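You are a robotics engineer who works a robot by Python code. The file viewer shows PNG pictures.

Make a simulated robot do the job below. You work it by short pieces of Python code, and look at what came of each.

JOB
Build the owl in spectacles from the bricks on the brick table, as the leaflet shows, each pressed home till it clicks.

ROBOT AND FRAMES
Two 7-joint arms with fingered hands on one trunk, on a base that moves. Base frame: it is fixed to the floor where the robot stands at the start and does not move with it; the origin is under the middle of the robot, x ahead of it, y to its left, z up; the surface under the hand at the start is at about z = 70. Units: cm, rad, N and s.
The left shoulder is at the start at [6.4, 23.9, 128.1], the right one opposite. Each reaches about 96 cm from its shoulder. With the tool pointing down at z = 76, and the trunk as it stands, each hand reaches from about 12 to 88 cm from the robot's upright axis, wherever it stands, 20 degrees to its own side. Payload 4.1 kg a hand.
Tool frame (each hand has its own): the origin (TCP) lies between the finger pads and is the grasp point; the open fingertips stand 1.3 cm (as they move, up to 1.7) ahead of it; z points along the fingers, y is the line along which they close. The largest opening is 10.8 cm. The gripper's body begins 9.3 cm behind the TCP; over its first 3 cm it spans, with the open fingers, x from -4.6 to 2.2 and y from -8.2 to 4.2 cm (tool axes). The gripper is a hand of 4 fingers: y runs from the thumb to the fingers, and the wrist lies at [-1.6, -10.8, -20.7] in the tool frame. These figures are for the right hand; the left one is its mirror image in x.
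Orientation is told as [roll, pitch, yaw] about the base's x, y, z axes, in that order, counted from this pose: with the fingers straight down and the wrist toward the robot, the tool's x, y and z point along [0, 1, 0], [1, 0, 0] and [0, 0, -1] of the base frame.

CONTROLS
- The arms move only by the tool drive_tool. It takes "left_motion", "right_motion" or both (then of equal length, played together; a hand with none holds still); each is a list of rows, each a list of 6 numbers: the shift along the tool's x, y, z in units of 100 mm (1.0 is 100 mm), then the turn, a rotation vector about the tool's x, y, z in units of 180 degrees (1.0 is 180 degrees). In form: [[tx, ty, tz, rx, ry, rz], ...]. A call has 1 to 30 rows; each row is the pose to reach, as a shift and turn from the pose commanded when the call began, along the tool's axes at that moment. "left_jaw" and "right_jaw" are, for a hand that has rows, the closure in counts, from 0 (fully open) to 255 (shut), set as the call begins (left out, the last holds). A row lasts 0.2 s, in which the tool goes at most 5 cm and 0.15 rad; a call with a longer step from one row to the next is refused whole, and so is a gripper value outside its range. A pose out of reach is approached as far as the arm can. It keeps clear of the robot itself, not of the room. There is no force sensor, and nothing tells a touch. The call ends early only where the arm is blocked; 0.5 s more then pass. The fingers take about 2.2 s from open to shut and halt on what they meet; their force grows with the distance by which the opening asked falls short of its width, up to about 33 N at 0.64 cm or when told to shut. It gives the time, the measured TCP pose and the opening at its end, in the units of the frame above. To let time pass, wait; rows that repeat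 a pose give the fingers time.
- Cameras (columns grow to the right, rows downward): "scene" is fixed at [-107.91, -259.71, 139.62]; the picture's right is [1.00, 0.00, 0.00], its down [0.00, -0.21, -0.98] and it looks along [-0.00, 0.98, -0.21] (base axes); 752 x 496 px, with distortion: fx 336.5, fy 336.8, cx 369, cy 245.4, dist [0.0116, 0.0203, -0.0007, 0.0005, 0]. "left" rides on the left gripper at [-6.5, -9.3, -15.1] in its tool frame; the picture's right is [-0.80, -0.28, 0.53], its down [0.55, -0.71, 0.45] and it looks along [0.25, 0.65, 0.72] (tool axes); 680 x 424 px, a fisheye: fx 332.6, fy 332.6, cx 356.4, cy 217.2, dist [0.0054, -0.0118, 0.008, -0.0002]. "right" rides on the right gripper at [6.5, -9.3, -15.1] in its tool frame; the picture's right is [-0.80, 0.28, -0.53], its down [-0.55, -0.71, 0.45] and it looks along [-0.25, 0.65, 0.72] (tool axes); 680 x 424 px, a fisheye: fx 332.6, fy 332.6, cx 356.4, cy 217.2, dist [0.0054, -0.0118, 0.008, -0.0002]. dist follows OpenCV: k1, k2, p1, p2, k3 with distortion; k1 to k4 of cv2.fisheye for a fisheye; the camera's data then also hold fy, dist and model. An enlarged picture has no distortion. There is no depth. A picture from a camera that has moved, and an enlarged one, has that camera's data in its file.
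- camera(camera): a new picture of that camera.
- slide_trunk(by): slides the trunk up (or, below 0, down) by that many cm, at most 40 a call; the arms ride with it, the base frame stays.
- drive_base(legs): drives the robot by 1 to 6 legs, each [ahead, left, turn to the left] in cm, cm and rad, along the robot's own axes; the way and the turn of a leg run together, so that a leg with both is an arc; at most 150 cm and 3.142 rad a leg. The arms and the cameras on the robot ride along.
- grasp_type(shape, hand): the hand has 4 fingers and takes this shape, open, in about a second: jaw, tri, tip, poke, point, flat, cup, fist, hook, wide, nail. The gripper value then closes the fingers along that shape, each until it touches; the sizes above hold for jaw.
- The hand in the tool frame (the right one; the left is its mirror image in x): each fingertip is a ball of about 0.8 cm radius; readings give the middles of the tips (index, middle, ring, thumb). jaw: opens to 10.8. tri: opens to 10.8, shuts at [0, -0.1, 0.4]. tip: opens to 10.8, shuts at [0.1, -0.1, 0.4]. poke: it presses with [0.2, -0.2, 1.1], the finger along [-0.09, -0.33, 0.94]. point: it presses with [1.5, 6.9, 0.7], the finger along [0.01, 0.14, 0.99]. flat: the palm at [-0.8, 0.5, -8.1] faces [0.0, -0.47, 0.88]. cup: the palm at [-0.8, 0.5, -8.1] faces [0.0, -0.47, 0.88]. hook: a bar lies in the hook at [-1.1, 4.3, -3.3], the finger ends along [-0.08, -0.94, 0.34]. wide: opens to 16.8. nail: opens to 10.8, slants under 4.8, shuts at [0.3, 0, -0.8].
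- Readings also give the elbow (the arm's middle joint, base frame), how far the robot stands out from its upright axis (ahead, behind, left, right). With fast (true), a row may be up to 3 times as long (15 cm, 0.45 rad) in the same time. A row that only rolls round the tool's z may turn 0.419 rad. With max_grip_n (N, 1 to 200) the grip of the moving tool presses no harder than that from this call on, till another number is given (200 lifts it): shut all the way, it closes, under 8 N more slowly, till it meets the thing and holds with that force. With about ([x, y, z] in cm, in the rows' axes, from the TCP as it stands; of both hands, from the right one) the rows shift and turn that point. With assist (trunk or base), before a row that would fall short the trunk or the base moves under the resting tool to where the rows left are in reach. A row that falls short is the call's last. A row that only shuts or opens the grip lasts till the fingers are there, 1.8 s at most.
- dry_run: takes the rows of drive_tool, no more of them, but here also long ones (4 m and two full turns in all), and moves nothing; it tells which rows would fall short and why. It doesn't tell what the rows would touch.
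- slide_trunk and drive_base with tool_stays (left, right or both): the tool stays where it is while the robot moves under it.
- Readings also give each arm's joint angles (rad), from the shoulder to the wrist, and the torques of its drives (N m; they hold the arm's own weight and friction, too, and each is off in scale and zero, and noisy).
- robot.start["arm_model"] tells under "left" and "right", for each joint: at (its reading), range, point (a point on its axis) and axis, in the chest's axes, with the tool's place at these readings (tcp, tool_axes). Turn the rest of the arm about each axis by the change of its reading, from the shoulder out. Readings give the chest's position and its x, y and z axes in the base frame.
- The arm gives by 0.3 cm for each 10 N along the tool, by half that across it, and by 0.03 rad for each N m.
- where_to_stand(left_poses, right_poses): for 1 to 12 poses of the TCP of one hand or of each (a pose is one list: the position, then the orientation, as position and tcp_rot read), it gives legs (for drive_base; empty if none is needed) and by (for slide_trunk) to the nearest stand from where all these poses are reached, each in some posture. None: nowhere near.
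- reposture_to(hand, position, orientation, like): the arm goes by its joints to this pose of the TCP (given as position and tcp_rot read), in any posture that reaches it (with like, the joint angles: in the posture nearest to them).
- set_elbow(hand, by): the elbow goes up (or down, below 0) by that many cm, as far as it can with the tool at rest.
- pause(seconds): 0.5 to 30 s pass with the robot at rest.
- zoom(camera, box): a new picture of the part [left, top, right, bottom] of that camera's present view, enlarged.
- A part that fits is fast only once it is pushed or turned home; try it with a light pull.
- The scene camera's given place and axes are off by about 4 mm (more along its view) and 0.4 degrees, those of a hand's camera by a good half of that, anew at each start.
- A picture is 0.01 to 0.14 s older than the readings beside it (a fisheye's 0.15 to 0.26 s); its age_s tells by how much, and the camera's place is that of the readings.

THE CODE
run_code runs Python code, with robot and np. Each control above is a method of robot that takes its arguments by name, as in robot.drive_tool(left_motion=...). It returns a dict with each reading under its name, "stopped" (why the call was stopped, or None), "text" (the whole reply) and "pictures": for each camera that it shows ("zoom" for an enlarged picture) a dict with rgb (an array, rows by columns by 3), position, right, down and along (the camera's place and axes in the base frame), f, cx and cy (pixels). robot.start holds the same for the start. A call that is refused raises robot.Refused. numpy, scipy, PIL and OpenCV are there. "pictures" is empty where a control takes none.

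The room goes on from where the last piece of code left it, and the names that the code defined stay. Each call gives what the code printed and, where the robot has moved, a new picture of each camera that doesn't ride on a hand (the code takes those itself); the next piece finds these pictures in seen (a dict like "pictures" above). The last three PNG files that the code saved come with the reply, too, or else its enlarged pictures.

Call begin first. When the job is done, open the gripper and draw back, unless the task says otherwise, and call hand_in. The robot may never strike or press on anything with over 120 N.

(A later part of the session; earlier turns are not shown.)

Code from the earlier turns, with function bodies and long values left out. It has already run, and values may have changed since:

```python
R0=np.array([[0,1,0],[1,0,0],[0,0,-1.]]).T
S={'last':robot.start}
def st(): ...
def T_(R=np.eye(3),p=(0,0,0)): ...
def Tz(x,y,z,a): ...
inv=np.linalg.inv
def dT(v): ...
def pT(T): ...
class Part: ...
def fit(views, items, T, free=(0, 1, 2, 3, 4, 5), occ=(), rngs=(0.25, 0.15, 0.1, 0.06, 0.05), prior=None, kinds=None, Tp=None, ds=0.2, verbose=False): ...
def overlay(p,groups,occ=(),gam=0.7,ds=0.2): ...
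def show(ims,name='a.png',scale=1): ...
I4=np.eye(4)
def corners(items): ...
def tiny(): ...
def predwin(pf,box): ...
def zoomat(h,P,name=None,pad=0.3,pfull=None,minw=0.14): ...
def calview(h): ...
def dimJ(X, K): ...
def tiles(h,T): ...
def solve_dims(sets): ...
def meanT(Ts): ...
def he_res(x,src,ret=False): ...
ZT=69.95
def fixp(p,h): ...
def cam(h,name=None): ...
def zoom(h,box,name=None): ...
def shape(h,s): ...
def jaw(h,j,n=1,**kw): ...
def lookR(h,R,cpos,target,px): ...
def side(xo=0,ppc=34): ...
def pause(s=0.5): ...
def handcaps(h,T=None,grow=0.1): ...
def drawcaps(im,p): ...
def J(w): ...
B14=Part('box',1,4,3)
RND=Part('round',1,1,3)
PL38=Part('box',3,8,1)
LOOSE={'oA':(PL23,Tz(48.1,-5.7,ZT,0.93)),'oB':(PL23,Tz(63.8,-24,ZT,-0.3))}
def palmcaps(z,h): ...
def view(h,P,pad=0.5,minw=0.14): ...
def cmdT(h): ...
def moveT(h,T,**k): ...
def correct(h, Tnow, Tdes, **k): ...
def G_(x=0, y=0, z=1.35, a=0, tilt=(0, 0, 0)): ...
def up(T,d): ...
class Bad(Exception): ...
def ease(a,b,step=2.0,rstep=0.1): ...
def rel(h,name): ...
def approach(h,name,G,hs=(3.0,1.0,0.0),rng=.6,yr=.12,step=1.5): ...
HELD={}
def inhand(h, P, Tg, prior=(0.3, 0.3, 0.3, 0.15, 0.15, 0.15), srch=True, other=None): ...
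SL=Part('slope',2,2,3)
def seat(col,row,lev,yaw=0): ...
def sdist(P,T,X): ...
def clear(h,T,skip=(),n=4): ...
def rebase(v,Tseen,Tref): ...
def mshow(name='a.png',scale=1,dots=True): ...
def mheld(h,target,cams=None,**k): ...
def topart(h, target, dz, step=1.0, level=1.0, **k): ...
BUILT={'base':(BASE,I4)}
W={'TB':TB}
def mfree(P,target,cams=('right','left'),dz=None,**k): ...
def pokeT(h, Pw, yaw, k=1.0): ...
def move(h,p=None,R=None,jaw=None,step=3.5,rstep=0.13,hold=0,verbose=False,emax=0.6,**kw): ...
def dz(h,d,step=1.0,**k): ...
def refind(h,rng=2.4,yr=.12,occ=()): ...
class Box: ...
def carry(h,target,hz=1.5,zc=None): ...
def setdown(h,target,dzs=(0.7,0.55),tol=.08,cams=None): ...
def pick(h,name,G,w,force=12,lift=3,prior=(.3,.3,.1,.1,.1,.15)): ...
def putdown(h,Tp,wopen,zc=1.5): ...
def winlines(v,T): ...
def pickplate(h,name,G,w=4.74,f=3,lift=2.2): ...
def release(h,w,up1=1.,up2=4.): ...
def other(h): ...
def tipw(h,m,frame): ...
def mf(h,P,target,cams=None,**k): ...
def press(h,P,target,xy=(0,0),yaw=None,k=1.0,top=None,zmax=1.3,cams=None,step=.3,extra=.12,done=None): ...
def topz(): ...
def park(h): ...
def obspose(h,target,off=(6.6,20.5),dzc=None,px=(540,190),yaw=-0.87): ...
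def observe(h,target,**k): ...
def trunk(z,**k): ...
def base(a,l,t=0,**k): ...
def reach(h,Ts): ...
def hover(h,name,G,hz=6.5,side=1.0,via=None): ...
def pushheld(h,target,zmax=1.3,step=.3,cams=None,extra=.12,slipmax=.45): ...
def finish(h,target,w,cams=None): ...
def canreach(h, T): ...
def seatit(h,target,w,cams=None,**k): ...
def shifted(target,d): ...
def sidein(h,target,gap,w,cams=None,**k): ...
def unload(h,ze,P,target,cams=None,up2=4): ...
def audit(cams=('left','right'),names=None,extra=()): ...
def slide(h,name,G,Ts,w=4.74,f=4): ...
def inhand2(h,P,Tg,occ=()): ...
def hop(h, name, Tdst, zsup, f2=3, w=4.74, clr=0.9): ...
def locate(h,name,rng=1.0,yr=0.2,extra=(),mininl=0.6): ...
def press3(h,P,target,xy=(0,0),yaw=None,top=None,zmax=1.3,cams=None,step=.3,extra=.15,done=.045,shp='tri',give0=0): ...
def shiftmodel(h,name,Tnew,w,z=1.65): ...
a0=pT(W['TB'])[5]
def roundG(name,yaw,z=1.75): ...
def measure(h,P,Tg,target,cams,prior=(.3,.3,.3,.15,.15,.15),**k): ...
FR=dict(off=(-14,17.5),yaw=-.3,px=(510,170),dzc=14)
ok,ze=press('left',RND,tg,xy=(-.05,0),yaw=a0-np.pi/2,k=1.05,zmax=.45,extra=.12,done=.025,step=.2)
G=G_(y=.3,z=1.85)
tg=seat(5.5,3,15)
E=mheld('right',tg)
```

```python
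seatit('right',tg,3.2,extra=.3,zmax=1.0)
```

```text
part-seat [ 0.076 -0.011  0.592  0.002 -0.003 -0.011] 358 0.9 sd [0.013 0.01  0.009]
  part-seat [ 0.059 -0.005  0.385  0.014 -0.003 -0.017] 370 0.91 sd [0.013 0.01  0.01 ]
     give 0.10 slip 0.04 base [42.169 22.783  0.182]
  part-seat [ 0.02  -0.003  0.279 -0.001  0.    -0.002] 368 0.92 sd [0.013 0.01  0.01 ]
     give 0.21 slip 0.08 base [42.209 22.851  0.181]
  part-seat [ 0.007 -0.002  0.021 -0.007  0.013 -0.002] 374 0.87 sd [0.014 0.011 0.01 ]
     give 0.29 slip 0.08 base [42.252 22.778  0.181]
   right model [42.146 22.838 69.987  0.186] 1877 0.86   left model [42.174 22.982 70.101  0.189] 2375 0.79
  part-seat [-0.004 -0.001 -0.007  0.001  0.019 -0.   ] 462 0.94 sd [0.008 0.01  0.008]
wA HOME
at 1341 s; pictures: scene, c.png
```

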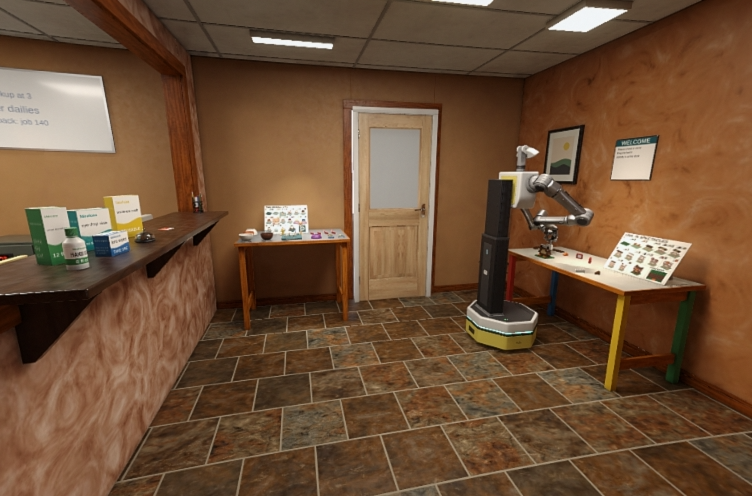

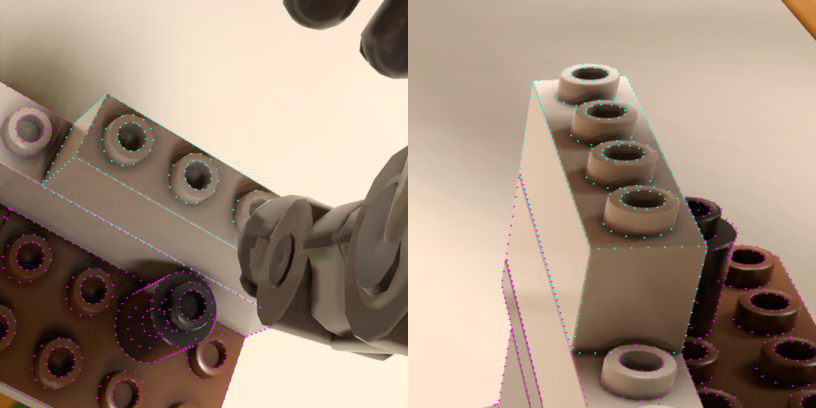

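```python
jaw('right',J(3.4)); move('right',[46,-5,86],[0,0,.6])
G=G_(y=-.3,z=1.85); hover('right','wB',G,hz=6); im=locate('right','wB',1.,.24); st()
pick('right','wB',G,1.54,force=22,lift=4)
tg=seat(1.5,3,15)
dz('right',10,2); move('right',[46,-2,87],[0,0,.5])
carry('right',shifted(tg,(0,.5,0)),hz=2.7,zc=87); observe('left',tg); pause()
E=mheld('right',tg); sidein('right',tg,(0,.3,0),3.2,extra=.3,zmax=1.0)
```

```text
wB [ 44.16  -23.167  69.964   0.      0.      1.507] 219 0.94 0.0107
left [52.34 33.91 79.3 ] [-0.477 -0.224 -0.851] q [ 0.965  0.869 -1.972  1.541  0.476  0.408  0.972] elb [33.15, 65.72, 120.05] w 0.01
right [ 45.53 -23.07  77.83] [0.001 0.002 1.5  ] q [-0.04   1.33  -0.888  1.574 -0.866  0.618  1.203] elb [24.19, -44.99, 121.29] w 3.54
chest [6.32, 13.23, 132.84] [5.79, 13.35, 0.176]
[(0.62, 'table'), (6.36, 's4'), (22.38, 'leaflet'), (22.84, 'stand')]
wB [ 44.16  -23.169  69.965   0.      0.      1.507] 219 0.96 0.0102
wB [ 44.206 -23.084  69.965   0.      0.      1.508] 190 0.91 0.0116
  rel [-0.149 -0.26   4.927  0.003 -0.003  0.   ]
wB [ 44.207 -23.111  69.962   0.      0.      1.506] 181 0.92 0.0111
  rel [ 0.042 -0.346  1.813 -0.005  0.004  0.002]
0.53 [[0.41, 1.01, 0.49], [-0.93, 0.86, 0.39], [-2.74, -0.41, -7.12], [0.02, -1.54, 0.45]]
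inhand [-0.448  0.394 -1.794 -0.005  0.007  0.11 ] {'n': 153, 'inl': 0.87, 'rms': 0.0093, 'sd': array([0.042, 0.048, 0.07 , 0.018, 0.012, 0.012])}
Traceback (most recent call last):
  File "code119", line 4, in <module>
    pick('right','wB',G,1.54,force=22,lift=4)
    ~~~~^^^^^^^^^^^^^^^^^^^^^^^^^^^^^^^^^^^^^
  File "code50", line 10, in pick
    if S['last'][h+'_width']<w-.8: raise Bad('lost')
                                   ^^^^^^^^^^^^^^^^^
Bad: lost
at 1358 s; pictures: scene, a.png
```

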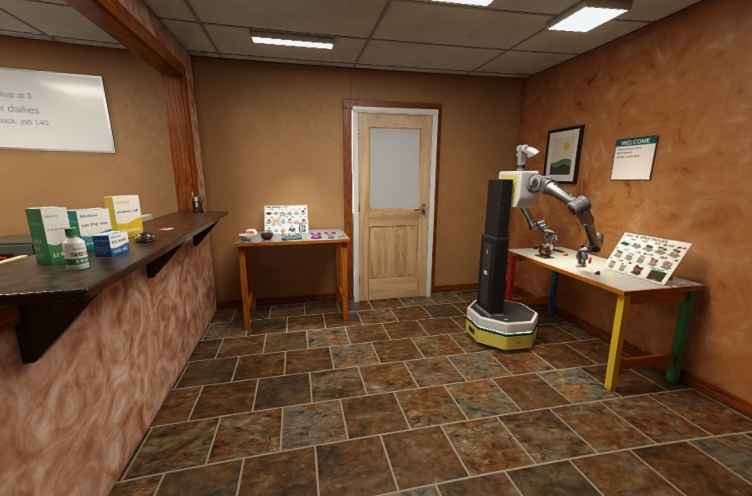

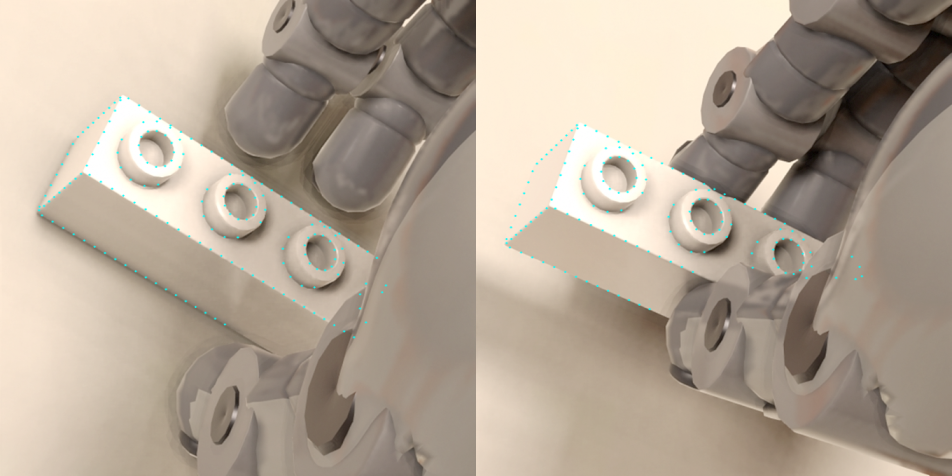

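```python
L,im=inhand('right',B14,T_(R0.T)@dT(np.array([-.448,.394,-1.794,0,0,.11]))); HELD['right']=('wB',B14,L); LOOSE.pop('wB')
im=putdown('right',Tz(46,-17,ZT,.6),3.4,zc=2.5)
pick('right','wB',G,1.54,force=14,lift=4)
```

```text
inhand [-0.485  0.404 -1.731 -0.007  0.006  0.109] {'n': 154, 'inl': 0.82, 'rms': 0.0085, 'sd': array([0.05 , 0.054, 0.09 , 0.019, 0.012, 0.013])}
put [(0.42, 'table'), (8.35, 's4'), (18.89, 'leaflet'), (19.32, 'stand')]
inhand [-0.381  0.195 -1.726 -0.026  0.053 -0.09 ] {'n': 139, 'inl': 0.9, 'rms': 0.0098, 'sd': array([0.069, 0.03 , 0.102, 0.014, 0.013, 0.013])}
wB [ 45.95  -16.789  69.958   0.      0.      0.716] 178 0.98 0.011
[(0.63, 'table'), (8.51, 's4'), (18.24, 'leaflet'), (18.72, 'stand')]
wB [ 45.948 -16.787  69.959   0.      0.      0.716] 178 0.98 0.0107
wB [ 45.915 -16.874  69.961   0.      0.      0.714] 188 0.91 0.0114
  rel [ 0.068 -0.266  4.925 -0.002 -0.003  0.001]
wB [ 45.994 -16.919  69.962   0.      0.      0.712] 183 0.9 0.0122
  rel [-0.037 -0.288  1.886  0.006  0.003  0.002]
1.14 [[1.01, 1.13, 0.42], [-0.95, 1.07, 0.34], [-2.7, -0.43, -7.08], [0.08, -1.49, 0.33]]
inhand [-0.253  0.27  -1.837 -0.021  0.011 -0.018] {'n': 145, 'inl': 0.92, 'rms': 0.0111, 'sd': array([0.05 , 0.026, 0.073, 0.012, 0.014, 0.011])}
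at 1378 s; pictures: scene, a.png
```

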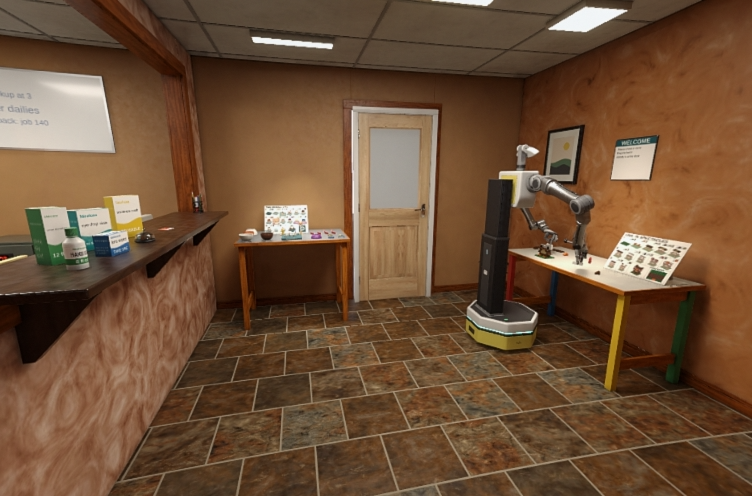

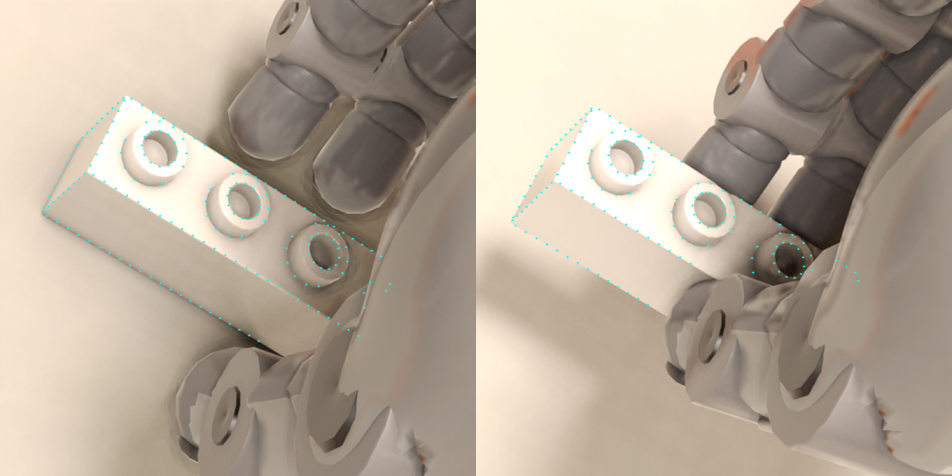

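```python
tg=seat(1.5,3,15)
carry('right',shifted(tg,(0,.5,0)),hz=2.7,zc=87); observe('left',tg); pause()
E=mheld('right',tg); sidein('right',tg,(0,.3,0),3.2,extra=.25,zmax=1.0)
```

```text
place [42.538 26.366 81.384  0.021 -0.012  0.203] [(0.55, 'M:rB'), (0.8, 'M:w18'), (1.76, 'M:wA'), (2.46, 'M:pB')]
obs [51.771 34.777 78.685] [-0.457 -0.152 -0.876] [(7.9, 'table'), (9.57, 'M:w18'), (9.62, 'M:pB')]
   right model [42.139 22.849 69.995  0.187] 1947 0.82   left model [42.214 22.94  70.064  0.188] 2213 0.77
  part-seat [-0.2    0.643  2.634  0.012  0.006  0.041] 395 0.9 sd [0.013 0.01  0.01 ]
  part-seat [-0.02   0.255  0.72   0.003  0.006 -0.029] 423 0.93 sd [0.011 0.01  0.009]
  part-seat [-0.005 -0.035  0.625 -0.011  0.006  0.003] 400 0.91 sd [0.012 0.01  0.01 ]
  part-seat [ 0.013 -0.001  0.345 -0.006  0.003  0.001] 403 0.91 sd [0.012 0.01  0.01 ]
     give 0.09 slip 0.03 base [42.137 22.811  0.189]
  part-seat [ 0.012  0.005  0.299 -0.004  0.021  0.001] 422 0.91 sd [0.012 0.01  0.009]
     give 0.31 slip 0.09 base [42.177 22.792  0.189]
  part-seat [ 0.006 -0.005  0.107 -0.004  0.024  0.   ] 425 0.92 sd [0.012 0.01  0.009]
     give 0.33 slip 0.10 base [42.13  22.76   0.188]
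  part-seat [-0.003 -0.002  0.014 -0.006  0.025  0.003] 414 0.93 sd [0.012 0.01  0.009]
     give 0.45 slip 0.12 base [42.1   22.869  0.189]
   right model [42.175 22.732 70.039  0.188] 1938 0.83   left model [42.081 22.895 70.09   0.19 ] 2983 0.77
  part-seat [ 0.029 -0.003 -0.007 -0.001 -0.001  0.001] 490 0.92 sd [0.008 0.01  0.009]
wB HOME
at 1408 s; pictures: scene, c.png
```

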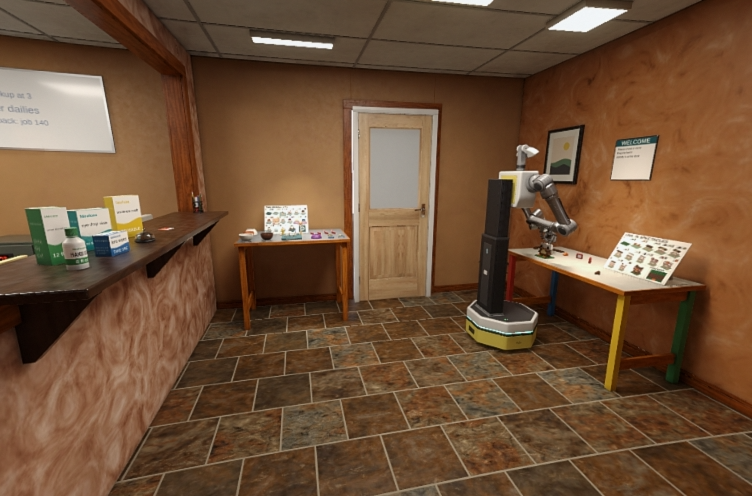

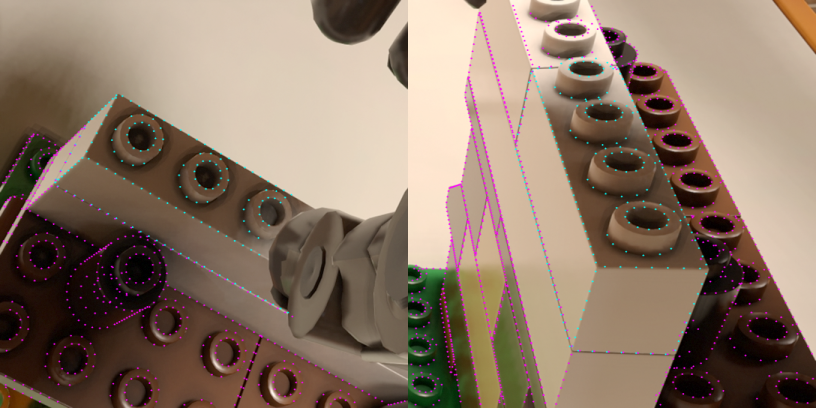

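```python
park('right'); dz('left',6,2); shape('left','tip'); jaw('left',J(6.2),max_grip_n=200)
G=G_(z=3.4,a=-np.pi/2); move('left',[58,30,85],[0,0,-1.0]); trunk(128,tool_stays='both')
hover('left','gA',G,hz=6,side=0); st()
pick('left','gA',G,4.74,force=14,lift=4)
move('left',[60,24,89]); trunk(134,tool_stays='both')
tg=seat(6,1,12)
carry('left',shifted(tg,(-.6,0,0)),hz=2.8,zc=89); observe('right',tg,**FR); pause(); st()
E=mheld('left',tg); mshow('b.png',.6)
```

```text
trunk None
left [68.14 17.05 79.54] [ 0.003  0.001 -1.152] q [ 1.452  0.358 -2.211  1.367  0.654  0.042  0.981] elb [47.95, 46.15, 123.87] w 6.19
right [ 46.89 -10.07  86.46] [ 0.    -0.003  0.295] q [ 0.38   1.454 -1.506  2.473 -0.267 -1.012  1.705] elb [31.07, -43.95, 121.57] w 3.38
chest [6.44, 13.13, 128.05] [5.79, 13.35, 0.176]
[(2.25, 'table'), (5.04, 'os'), (6.9, 'gB'), (12.95, 'M:wA')]
gA [68.053 17.181 69.976  0.     0.     0.418] 219 1.0 0.0097
gA [67.949 17.133 69.984  0.     0.     0.416] 210 0.99 0.0097
  rel [-0.01   0.007  6.349 -0.005 -0.001 -1.572]
gA [68.089 17.15  69.99   0.     0.     0.416] 209 0.94 0.0095
  rel [-0.03   0.045  3.489 -0.004 -0.002 -1.571]
4.1 [[-0.12, 2.66, 0.4], [1.02, -0.38, -6.41], [2.68, -0.37, -7.09], [0.33, -3.2, 0.34]]
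inhand [-0.299 -0.019 -3.447 -0.001 -0.001  1.549] {'n': 192, 'inl': 0.99, 'rms': 0.0076, 'sd': array([0.023, 0.038, 0.055, 0.007, 0.005, 0.004])}
trunk None
place [40.062 17.951 81.077 -0.001  0.001 -1.361] [(1.86, 'M:wA'), (1.97, 'M:wB'), (2.16, 'M:pA'), (2.24, 'M:rA')]
obs [44.388  7.954 78.242] [ 0.247 -0.261  0.567] [(5.4, 'hand'), (5.87, 'M:w18'), (5.89, 'M:wA')]
left [39.96 17.89 83.76] [ 0.     0.001 -1.357] q [ 1.091  0.646 -2.058  2.091  0.091 -0.524  0.939] elb [39.44, 58.44, 120.72] w 4.1
right [44.27  7.89 78.45] [ 0.249 -0.26   0.568] q [ 0.182  0.915 -1.389  1.895 -0.845 -0.569  1.895] elb [28.47, -35.64, 108.74] w 3.38
chest [6.22, 13.28, 133.93] [5.79, 13.35, 0.176]
   left model [42.242 22.95  69.979  0.191] 1460 0.8   right model [42.288 22.787 69.997  0.187] 2322 0.77
  part-seat [-0.883 -0.106  2.698  0.005 -0.004  0.001] 461 0.94 sd [0.009 0.013 0.008]
at 1445 s; pictures: scene, a.png, b.png
```

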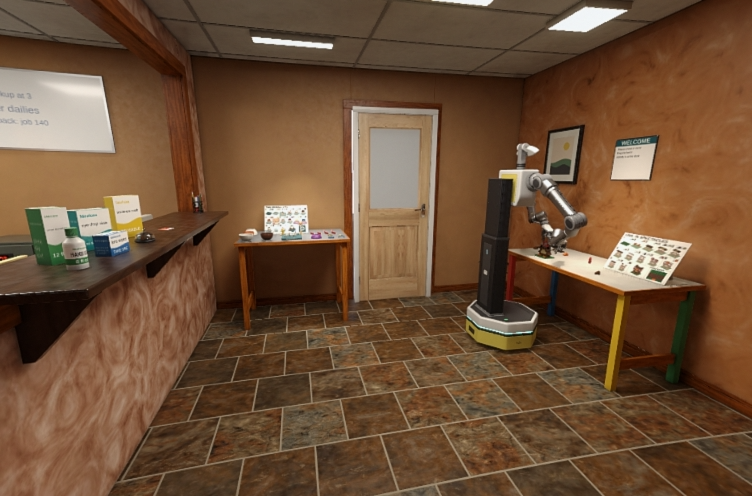

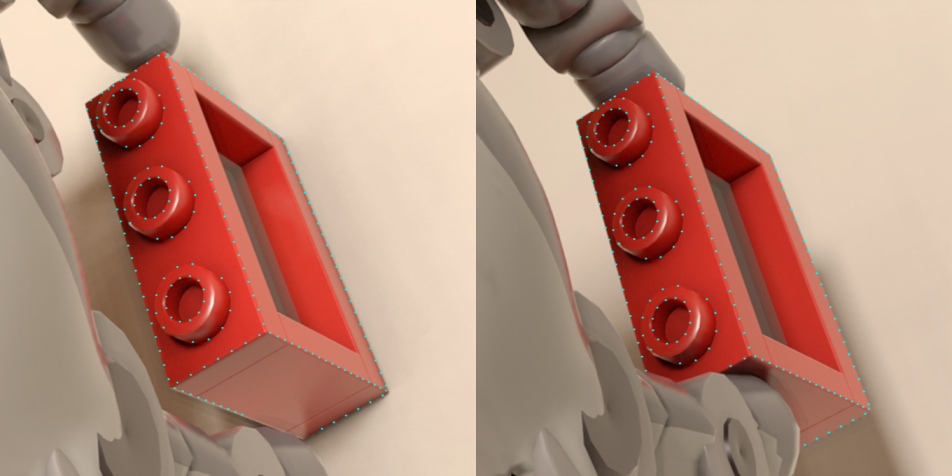

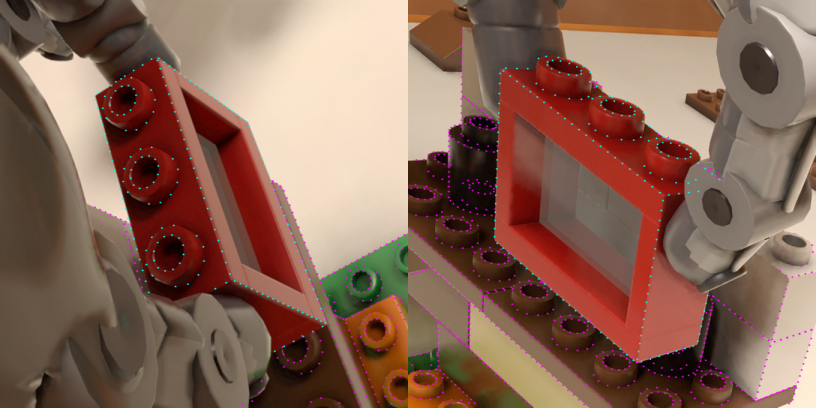

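```python
sidein('left',tg,(-.3,0,0),5.8,extra=.15,zmax=.6,step=.25)
```

```text
part-seat [-0.224  0.084  0.703  0.005 -0.003  0.002] 455 0.96 sd [0.009 0.012 0.009]
  part-seat [-0.019 -0.091  0.636 -0.001  0.004 -0.007] 455 0.95 sd [0.009 0.012 0.009]
  part-seat [-0.02   0.03   0.583 -0.001  0.004  0.001] 455 0.98 sd [0.009 0.012 0.008]
  part-seat [-0.003 -0.006  0.313 -0.003 -0.003  0.002] 464 0.95 sd [0.009 0.013 0.008]
     give 0.09 slip 0.03 base [42.208 22.927  0.19 ]
  part-seat [ 0.005 -0.002  0.274 -0.001  0.004  0.002] 457 0.96 sd [0.009 0.012 0.008]
     give 0.20 slip 0.08 base [42.206 22.981  0.19 ]
  part-seat [ 0.013 -0.003  0.028 -0.001  0.025  0.004] 463 0.97 sd [0.009 0.012 0.008]
     give 0.22 slip 0.09 base [42.189 22.998  0.189]
   left model [42.184 22.966 70.008  0.192] 1775 0.83   right model [42.265 22.741 69.996  0.187] 2542 0.78
  part-seat [ 0.01  -0.01   0.001  0.     0.017  0.003] 524 0.97 sd [0.008 0.011 0.008]
gA HOME
at 1461 s; pictures: scene, c.png
```

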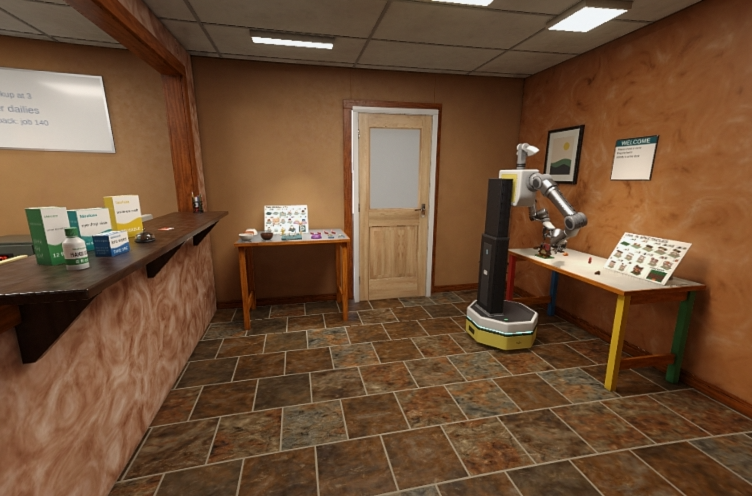

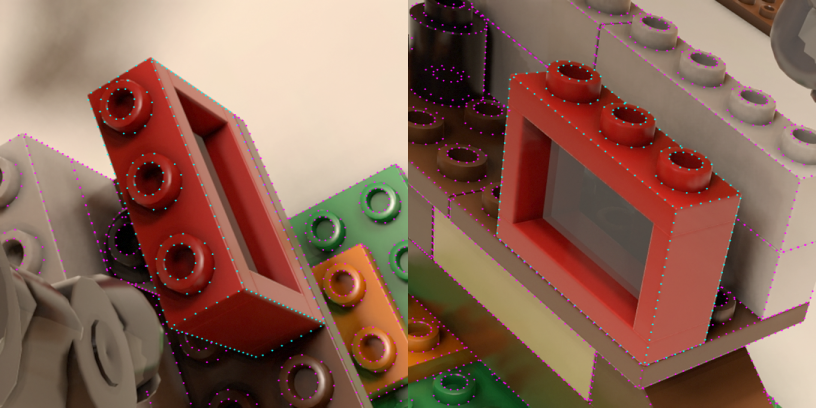

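```python
dz('left',2); move('left',[42,42,88],[0,0,-.4])
move('right',[48,2,82],[0,0,.7]); shape('right','tip'); jaw('right',J(6.2),max_grip_n=200)
trunk(129,tool_stays='both')
G=G_(z=3.4,a=np.pi/2); hover('right','gB',G,hz=6,side=0); st()
pick('right','gB',G,4.74,force=14,lift=4)
move('right',[56,6,89],[0,0,1.3]); trunk(134,tool_stays='both')
tg=seat(1,1,12)
Tt=W['TB']@tg@inv(HELD['right'][2]); reach('right',[up(Tt,8),Tt])
carry('right',shifted(tg,(-.6,0,0)),hz=2.8,zc=89); st(); observe('left',tg,**FR); pause(); st()
E=mheld('right',tg); mshow('b.png',.6)
```

```text
trunk None
left [41.82 41.97 87.89] [ 0.004  0.    -0.404] q [ 0.791  1.335 -1.768  2.412 -0.113 -0.798  1.428] elb [19.32, 74.92, 123.3] w 6.04
right [67.56  2.77 79.14] [ 0.001 -0.003  0.874] q [ 0.963  1.023 -1.754  1.756  0.257 -0.358  1.171] elb [47.9, -30.95, 119.57] w 6.34
chest [6.35, 13.42, 129.03] [5.79, 13.35, 0.176]
[(2.13, 'table'), (9.2, 'leaflet'), (11.1, 'stand'), (19.03, 'M:wA')]
gB [67.815  3.016 69.959  0.     0.    -0.697] 219 1.0 0.0081
gB [67.948  2.989 69.986  0.     0.    -0.696] 216 0.99 0.0106
  rel [ 0.013 -0.063  6.506  0.002 -0.003  1.57 ]
gB [67.795  3.031 69.986  0.     0.    -0.694] 210 0.93 0.0101
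  rel [-0.03   0.028  3.421  0.001  0.004  1.57 ]
3.97 [[0.09, 2.5, 0.59], [-0.93, -0.27, -6.35], [-2.7, -0.56, -7.06], [-0.32, -3.29, 0.25]]
inhand [-0.367  0.054 -3.378  0.007  0.001 -1.551] {'n': 192, 'inl': 1.0, 'rms': 0.0084, 'sd': array([0.024, 0.043, 0.058, 0.007, 0.004, 0.004])}
trunk None
place [38.461 26.715 81.006 -0.001  0.007  1.743] [(1.47, 'M:gA'), (1.96, 'M:wB'), (2.03, 'M:pB'), (2.09, 'M:wA')]
left [41.94 41.97 87.78] [ 0.003  0.001 -0.401] q [ 0.702  1.255 -1.751  2.278 -0.204 -0.754  1.464] elb [19.26, 74.12, 125.01] w 6.04
right [38.67 26.65 84.14] [0.003 0.003 1.737] q [ 1.155  0.485 -2.046  2.012  0.182 -0.538  0.969] elb [54.02, -11.38, 120.82] w 3.93
chest [6.24, 13.59, 134.01] [5.79, 13.35, 0.176]
obs [38.514 37.881 78.292] [-0.241 -0.257 -0.182] [(5.6, 'hand'), (6.14, 'table'), (6.78, 'M:w18')]
left [38.46 37.89 78.53] [-0.238 -0.256 -0.18 ] q [ 0.141  1.051 -1.346  1.876 -1.018 -0.494  2.122] elb [8.44, 70.23, 112.53] w 6.04
right [38.67 26.64 84.15] [0.003 0.003 1.737] q [ 1.157  0.485 -2.046  2.014  0.182 -0.538  0.969] elb [54.02, -11.38, 120.82] w 3.93
chest [6.27, 13.39, 133.92] [5.79, 13.35, 0.176]
   right model [42.426 22.807 70.081  0.189] 1444 0.86   left model [42.187 22.871 70.129  0.193] 2245 0.71
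  part-seat [-0.62   0.112  3.042 -0.001  0.001 -0.011] 462 0.93 sd [0.009 0.012 0.008]
at 1497 s; pictures: scene, a.png, b.png
```

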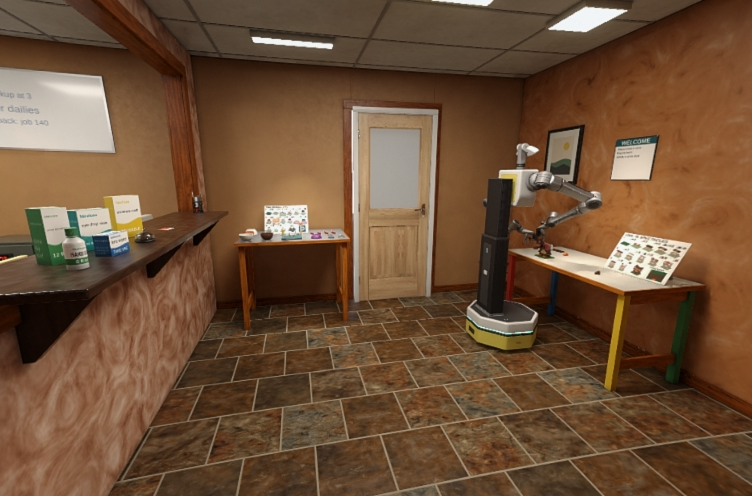

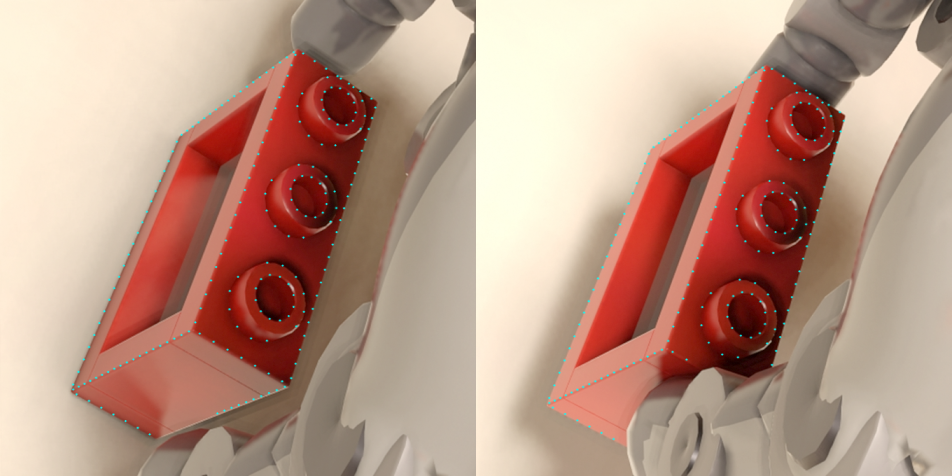

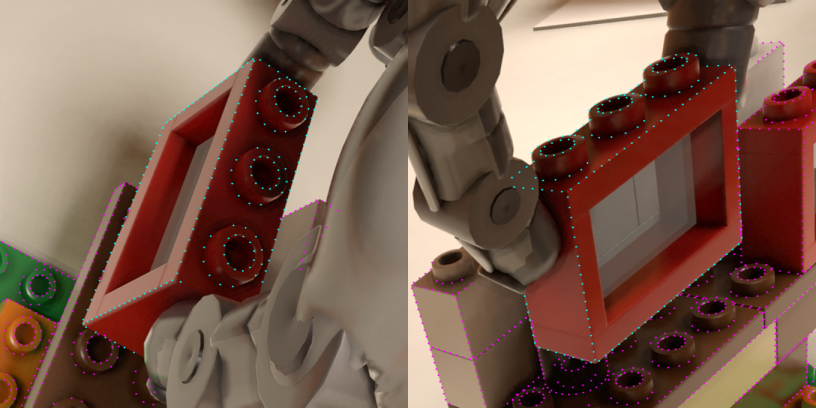

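```python
sidein('right',tg,(-.3,0,0),5.7,extra=.2,zmax=.6,step=.25); audit(names=['gA','gB','pA','pB','wA','wB']);
```

```text
part-seat [-0.263  0.016  0.646 -0.001 -0.004  0.005] 464 0.94 sd [0.009 0.013 0.009]
  part-seat [ 0.029 -0.039  0.613 -0.    -0.002  0.003] 464 0.94 sd [0.01  0.013 0.009]
  part-seat [-0.009 -0.001  0.336 -0.    -0.001  0.003] 466 0.92 sd [0.01  0.013 0.009]
     give 0.13 slip 0.01 base [42.334 22.781  0.19 ]
  part-seat [-0.013 -0.003  0.293 -0.002  0.026  0.002] 462 0.93 sd [0.01  0.013 0.009]
     give 0.29 slip 0.07 base [42.255 22.795  0.19 ]
  part-seat [-0.018 -0.011  0.128 -0.005  0.038 -0.   ] 465 0.94 sd [0.01  0.014 0.009]
     give 0.32 slip 0.11 base [42.277 22.779  0.191]
  part-seat [-0.008  0.002  0.022 -0.001  0.036  0.001] 464 0.91 sd [0.01  0.013 0.009]
     give 0.32 slip 0.11 base [42.322 22.821  0.189]
   right model [42.334 22.841 69.998  0.189] 1692 0.83   left model [42.247 22.86  70.044  0.194] 2473 0.73
  part-seat [-0.004 -0.007 -0.004 -0.004  0.019  0.003] 524 0.9 sd [0.009 0.013 0.009]
gB HOME
pA [-0.     0.001  0.003 -0.002 -0.002  0.004] 1335 0.93 sd z 0.011
pB [-0.001 -0.001 -0.001 -0.002 -0.003 -0.   ] 1633 0.94 sd z 0.007
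wA [-0.01  -0.005 -0.017  0.002  0.006 -0.001] 1552 0.83 sd z 0.006
wB [-0.003 -0.003 -0.02   0.001 -0.    -0.   ] 1616 0.82 sd z 0.005
gA [-0.012 -0.014  0.01  -0.002  0.017  0.   ] 1689 0.95 sd z 0.005
gB [-0.004 -0.014 -0.015 -0.005  0.018  0.   ] 2466 0.92 sd z 0.004
at 1512 s; pictures: scene, c.png
```

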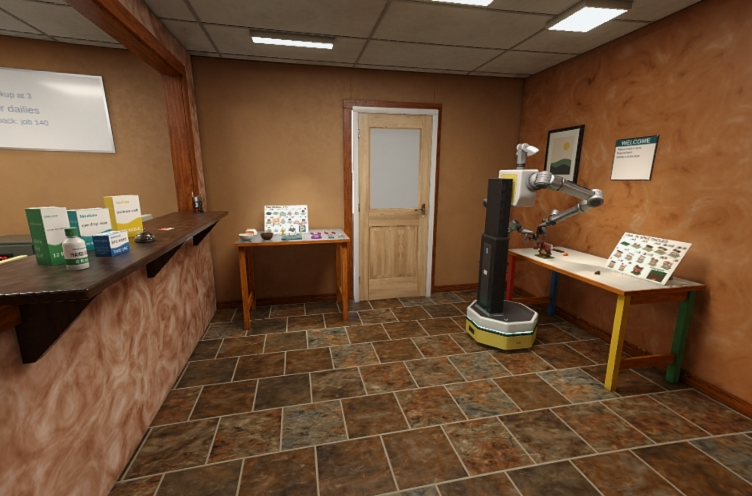

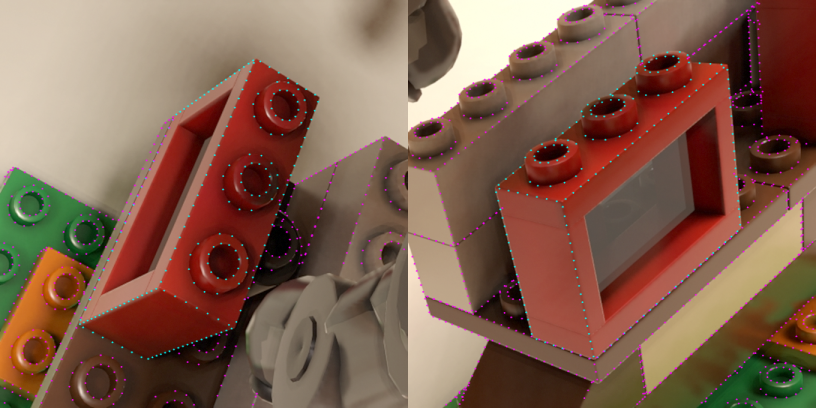

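```python
def tap(h,name,xy,yaw,give=.4,k=1.07,cams=None,top=None,step=.2):
    P,target=BUILT.pop(name)
    try:
        E=measure(h,P,W['TB']@target,target,cams or (h,other(h)),quiet=True)
        ok,ze=press(h,P,target,xy=xy,yaw=yaw,k=k,zmax=give,extra=0,done=-1,step=step,cams=cams,top=top)
        E=unload(h,ze,P,target,cams)
    finally: BUILT[name]=(P,target)
    return E
a0=pT(W['TB'])[5]
E=tap('right','gB',(-.2,0),a0+np.pi/2,give=.35); mshow('c.png',.5)
```

```text
part-seat [ 0.    -0.009 -0.007 -0.004  0.019  0.003] 524 0.88 sd [0.009 0.013 0.009]
clear [(1.56, 'M:rB'), (1.75, 'M:wB'), (2.0, 'M:gA'), (2.41, 'M:wA')]
  part-seat [-0.026 -0.024 -0.002 -0.005  0.025  0.002] 476 0.95 sd [0.008 0.014 0.008]
  part-seat [-0.022 -0.026 -0.003 -0.008  0.018  0.003] 414 0.94 sd [0.009 0.014 0.009]
     tip [-0.046  0.008  4.833] give 0.37 base [42.358 22.703  0.189]
   right model [42.332 22.743 69.986  0.187] 1671 0.8   left model [42.247 22.86  70.043  0.195] 2457 0.75
  part-seat [ 0.    -0.013 -0.011 -0.003  0.01   0.006] 522 0.97 sd [0.008 0.014 0.008]
at 1522 s; pictures: scene, c.png
```

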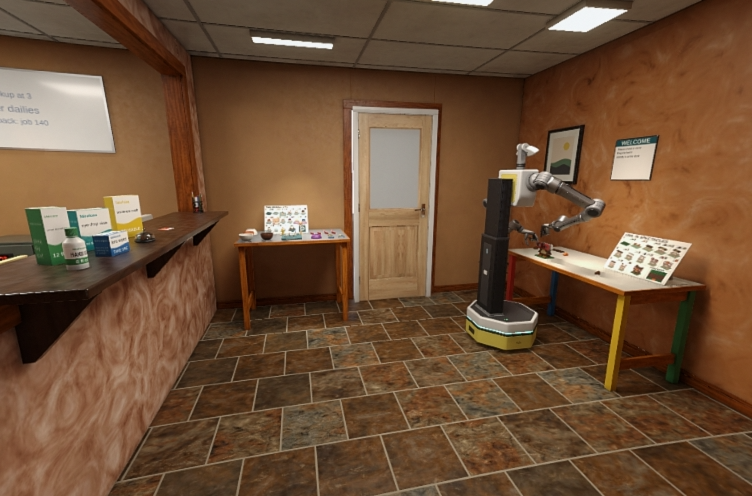

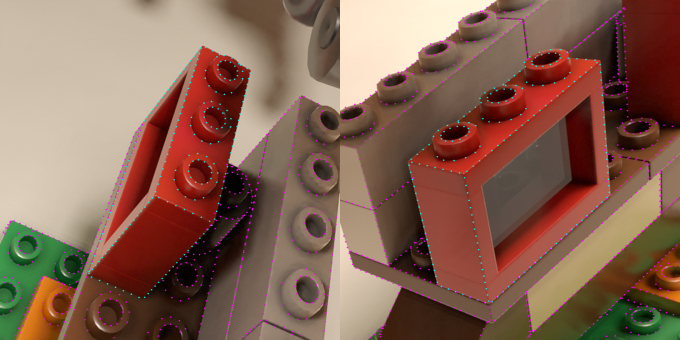

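```python
E=tap('right','gA',(-.3,0),a0+np.pi/2,give=.35); mshow('c.png',.5)
```

```text
part-seat [-0.004 -0.024  0.001 -0.003  0.016  0.001] 388 0.97 sd [0.01  0.015 0.008]
clear [(1.7, 'M:rA'), (1.96, 'M:wA'), (2.85, 'M:w18'), (3.18, 'M:pA')]
  part-seat [-0.003 -0.038  0.011 -0.007  0.015  0.003] 465 0.92 sd [0.008 0.016 0.008]
  part-seat [-0.002 -0.022 -0.005 -0.006 -0.003  0.001] 389 0.95 sd [0.008 0.016 0.008]
     tip [-0.217  0.057  4.811] give 0.16 base [42.307 22.798  0.19 ]
  part-seat [-0.003 -0.016 -0.003 -0.006 -0.003  0.002] 378 0.95 sd [0.008 0.015 0.009]
     tip [-0.24   0.131  4.736] give 0.30 base [42.307 22.807  0.19 ]
  part-seat [-0.003 -0.021 -0.001 -0.006 -0.003  0.002] 391 0.95 sd [0.008 0.016 0.009]
     tip [-0.168  0.044  4.79 ] give 0.46 base [42.391 22.73   0.188]
   right model [42.348 22.755 69.978  0.188] 2599 0.75   left model [42.255 22.795 70.058  0.193] 2109 0.76
  part-seat [ 0.003 -0.026  0.004 -0.006 -0.001  0.003] 518 0.96 sd [0.007 0.015 0.008]
at 1533 s; pictures: scene, c.png
```

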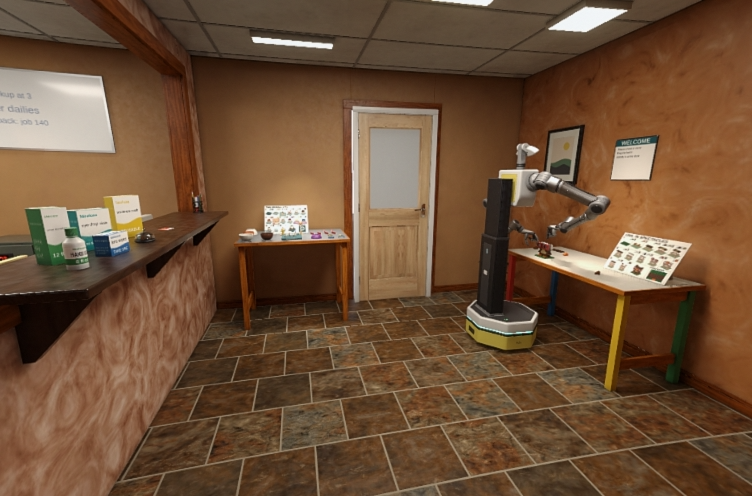

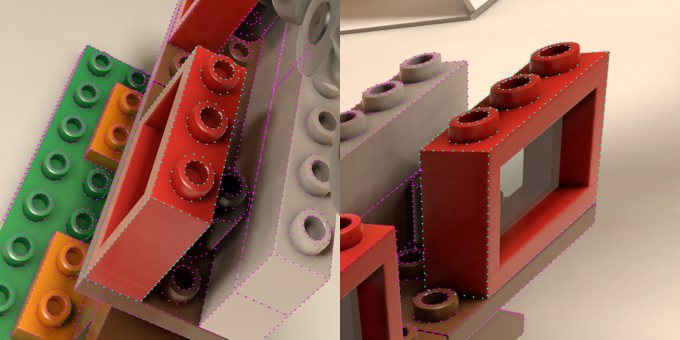

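```python
dz('right',2); move('right',[46,2,89],[0,0,1.0]); park('right')
dz('left',10,2); move('left',[56,42,86],[0,0,-1.0]); jaw('left',J(4.8),max_grip_n=200); trunk(129,tool_stays='both')
G=G_(x=.4,z=1.55,a=-np.pi/2); hover('left','os',G,hz=6,side=0); st()
locate('left','p38',.5,.08,mininl=0) if False else None
pick('left','os',G,3.14,force=12,lift=4)
Tp=Tz(65.7,45.2,ZT+1.04,-0.2); n,P,L=HELD['left']; Tt=Tp@inv(L); reach('left',[up(Tt,3),Tt])
moveT('left',up(Tt,2.5),step=2.5); pause()
v=view('left',corners([LOOSE['p38']]),pad=.5); T38,info=fit([v],[(PL38,I4)],LOOSE['p38'][1],free=(0,1,2,5),prior=[9,9,.05,1,1,1],occ=[(P,v['tool']@L)],rngs=(.3,.2,.1,.06,.05)); print(pT(T38),info)
show([overlay(v,[[(PL38,T38)],[(P,v['tool']@L)]])],'b.png',.6)
```

```text
trunk None
left [63.4  27.77 77.42] [ 0.004 -0.002 -1.687] q [ 1.239  0.515 -2.053  1.066 -0.298  0.665  1.199] elb [44.06, 52.96, 119.2] w 4.8
right [ 47.09 -10.19  86.44] [ 0.003 -0.003  0.3  ] q [ 0.318  1.435 -1.442  2.44  -0.265 -0.983  1.679] elb [30.36, -44.32, 122.04] w 0.0
chest [6.4, 13.19, 129.21] [5.79, 13.35, 0.176]
[(0.33, 'table'), (6.46, 'p38'), (14.98, 'M:base'), (15.13, 'M:wB')]
os [62.819 28.215 69.965  0.     0.    -0.108] 172 0.99 0.01
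os [62.956 28.136 69.975  0.     0.    -0.106] 157 0.97 0.0107
  rel [ 0.368  0.014  4.621  0.002 -0.004 -1.573]
os [62.994 28.229 69.979  0.     0.    -0.107] 167 0.93 0.0111
  rel [ 0.391  0.066  1.488 -0.002  0.002 -1.573]
2.84 [[-0.04, 1.97, 0.4], [0.92, -0.19, -6.37], [2.7, -0.52, -7.1], [0.14, -2.18, 0.27]]
inhand [-0.079 -0.409 -1.437 -0.015  0.014  1.57 ] {'n': 141, 'inl': 0.96, 'rms': 0.0097, 'sd': array([0.026, 0.052, 0.066, 0.014, 0.013, 0.009])}
[65.38  45.685 70.     0.     0.     0.25 ] {'n': 527, 'inl': 0.47, 'rms': 0.0144, 'sd': array([0.007, 0.012, 0.031, 0.002])}
at 1564 s; pictures: scene, a.png, b.png
```

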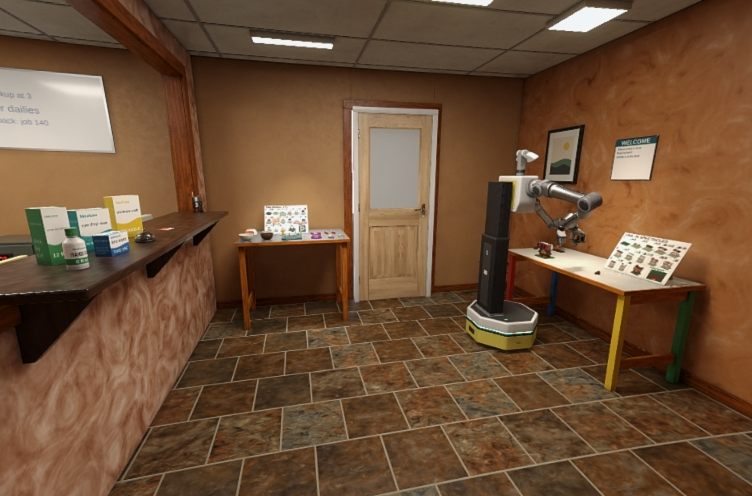

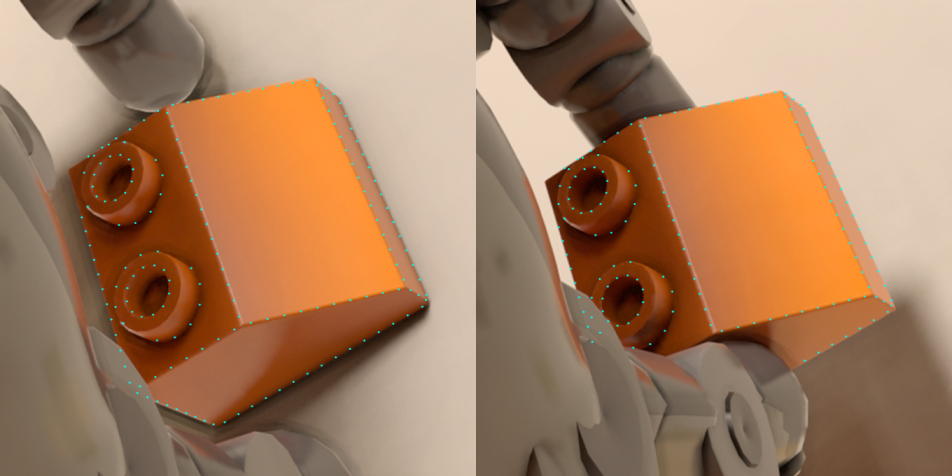

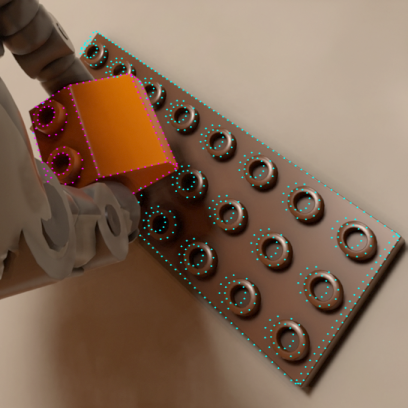

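```python
import inspect
st()
print(HELD.keys(), {k:(v[1][:3,3].round(2) if isinstance(v,tuple) else v) for k,v in LOOSE.items()} if False else list(LOOSE.keys()))
```

```text
left [66.2  45.03 74.75] [ 0.016  0.012 -1.773] q [ 1.101  0.529 -2.084  0.555 -0.195  1.108  0.845] elb [41.25, 55.01, 114.64] w 2.88
right [ 47.09 -10.17  86.45] [ 0.003 -0.003  0.3  ] q [ 0.316  1.433 -1.442  2.436 -0.269 -0.981  1.681] elb [30.36, -44.32, 122.04] w 0.0
chest [6.36, 13.28, 129.34] [5.79, 13.35, 0.176]
dict_keys(['left']) ['p38', 's4', 's1', 'leaflet', 'stand', 'wall']
at 1564 s; pictures: none, as the robot has not moved
```

```python
print(HELD['left'][0], pT(T_(R0)@HELD['left'][2]))
for k,(P,T) in LOOSE.items(): print(k,pT(T))
a=cam('left','a.png'); b=cam('right','b.png'); s=zoom('scene',[440,150,700,320],'c.png')
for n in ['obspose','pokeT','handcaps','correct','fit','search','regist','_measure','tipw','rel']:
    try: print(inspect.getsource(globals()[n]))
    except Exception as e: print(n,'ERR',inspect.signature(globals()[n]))
print(vars(SL).keys(), SL.H, SL.kind)
```

```text
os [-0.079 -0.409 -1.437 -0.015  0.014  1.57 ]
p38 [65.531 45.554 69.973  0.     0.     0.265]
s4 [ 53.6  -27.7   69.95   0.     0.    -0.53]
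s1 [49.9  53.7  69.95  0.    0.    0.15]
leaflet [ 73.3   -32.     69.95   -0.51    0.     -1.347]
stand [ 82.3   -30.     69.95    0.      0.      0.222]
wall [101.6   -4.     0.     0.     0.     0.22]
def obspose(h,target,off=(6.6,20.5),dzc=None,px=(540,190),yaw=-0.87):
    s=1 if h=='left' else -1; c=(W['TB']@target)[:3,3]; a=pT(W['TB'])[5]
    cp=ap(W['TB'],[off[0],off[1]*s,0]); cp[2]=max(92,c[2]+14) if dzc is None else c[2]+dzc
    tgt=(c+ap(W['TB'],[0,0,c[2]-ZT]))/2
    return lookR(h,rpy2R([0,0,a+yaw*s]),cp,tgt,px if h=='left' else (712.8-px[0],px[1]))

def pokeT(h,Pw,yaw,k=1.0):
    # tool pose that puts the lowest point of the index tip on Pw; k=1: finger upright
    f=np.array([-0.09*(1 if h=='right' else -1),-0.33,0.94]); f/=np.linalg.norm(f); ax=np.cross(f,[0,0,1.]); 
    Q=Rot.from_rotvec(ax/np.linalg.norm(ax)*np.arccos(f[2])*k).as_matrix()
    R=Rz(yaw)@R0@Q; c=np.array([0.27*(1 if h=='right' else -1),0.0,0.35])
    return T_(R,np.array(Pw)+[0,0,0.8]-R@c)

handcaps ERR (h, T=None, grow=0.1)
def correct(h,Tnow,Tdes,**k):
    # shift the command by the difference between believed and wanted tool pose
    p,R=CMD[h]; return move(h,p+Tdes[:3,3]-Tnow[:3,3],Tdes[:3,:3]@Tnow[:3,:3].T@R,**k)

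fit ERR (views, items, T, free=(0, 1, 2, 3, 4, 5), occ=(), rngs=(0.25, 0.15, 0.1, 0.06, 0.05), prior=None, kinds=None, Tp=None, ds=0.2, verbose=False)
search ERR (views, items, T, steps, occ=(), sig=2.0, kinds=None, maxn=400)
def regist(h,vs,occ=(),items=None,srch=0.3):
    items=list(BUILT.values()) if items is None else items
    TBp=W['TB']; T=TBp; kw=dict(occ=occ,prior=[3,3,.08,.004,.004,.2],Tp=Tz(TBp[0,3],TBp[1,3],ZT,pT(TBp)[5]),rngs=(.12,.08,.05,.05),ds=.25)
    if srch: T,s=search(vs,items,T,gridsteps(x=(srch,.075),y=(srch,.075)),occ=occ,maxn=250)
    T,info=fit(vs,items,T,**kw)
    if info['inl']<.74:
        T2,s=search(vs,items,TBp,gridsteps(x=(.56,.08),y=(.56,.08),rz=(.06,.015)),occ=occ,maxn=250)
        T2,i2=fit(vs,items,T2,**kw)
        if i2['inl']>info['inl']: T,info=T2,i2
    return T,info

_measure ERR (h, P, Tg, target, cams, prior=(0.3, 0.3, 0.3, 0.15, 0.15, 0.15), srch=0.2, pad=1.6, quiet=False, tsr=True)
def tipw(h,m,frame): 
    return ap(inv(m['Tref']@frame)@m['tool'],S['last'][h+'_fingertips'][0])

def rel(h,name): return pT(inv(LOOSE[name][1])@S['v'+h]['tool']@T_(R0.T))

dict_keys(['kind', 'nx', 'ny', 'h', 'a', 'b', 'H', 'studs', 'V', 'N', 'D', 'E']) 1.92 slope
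at 1564 s; pictures: a.png, b.png, c.png
```

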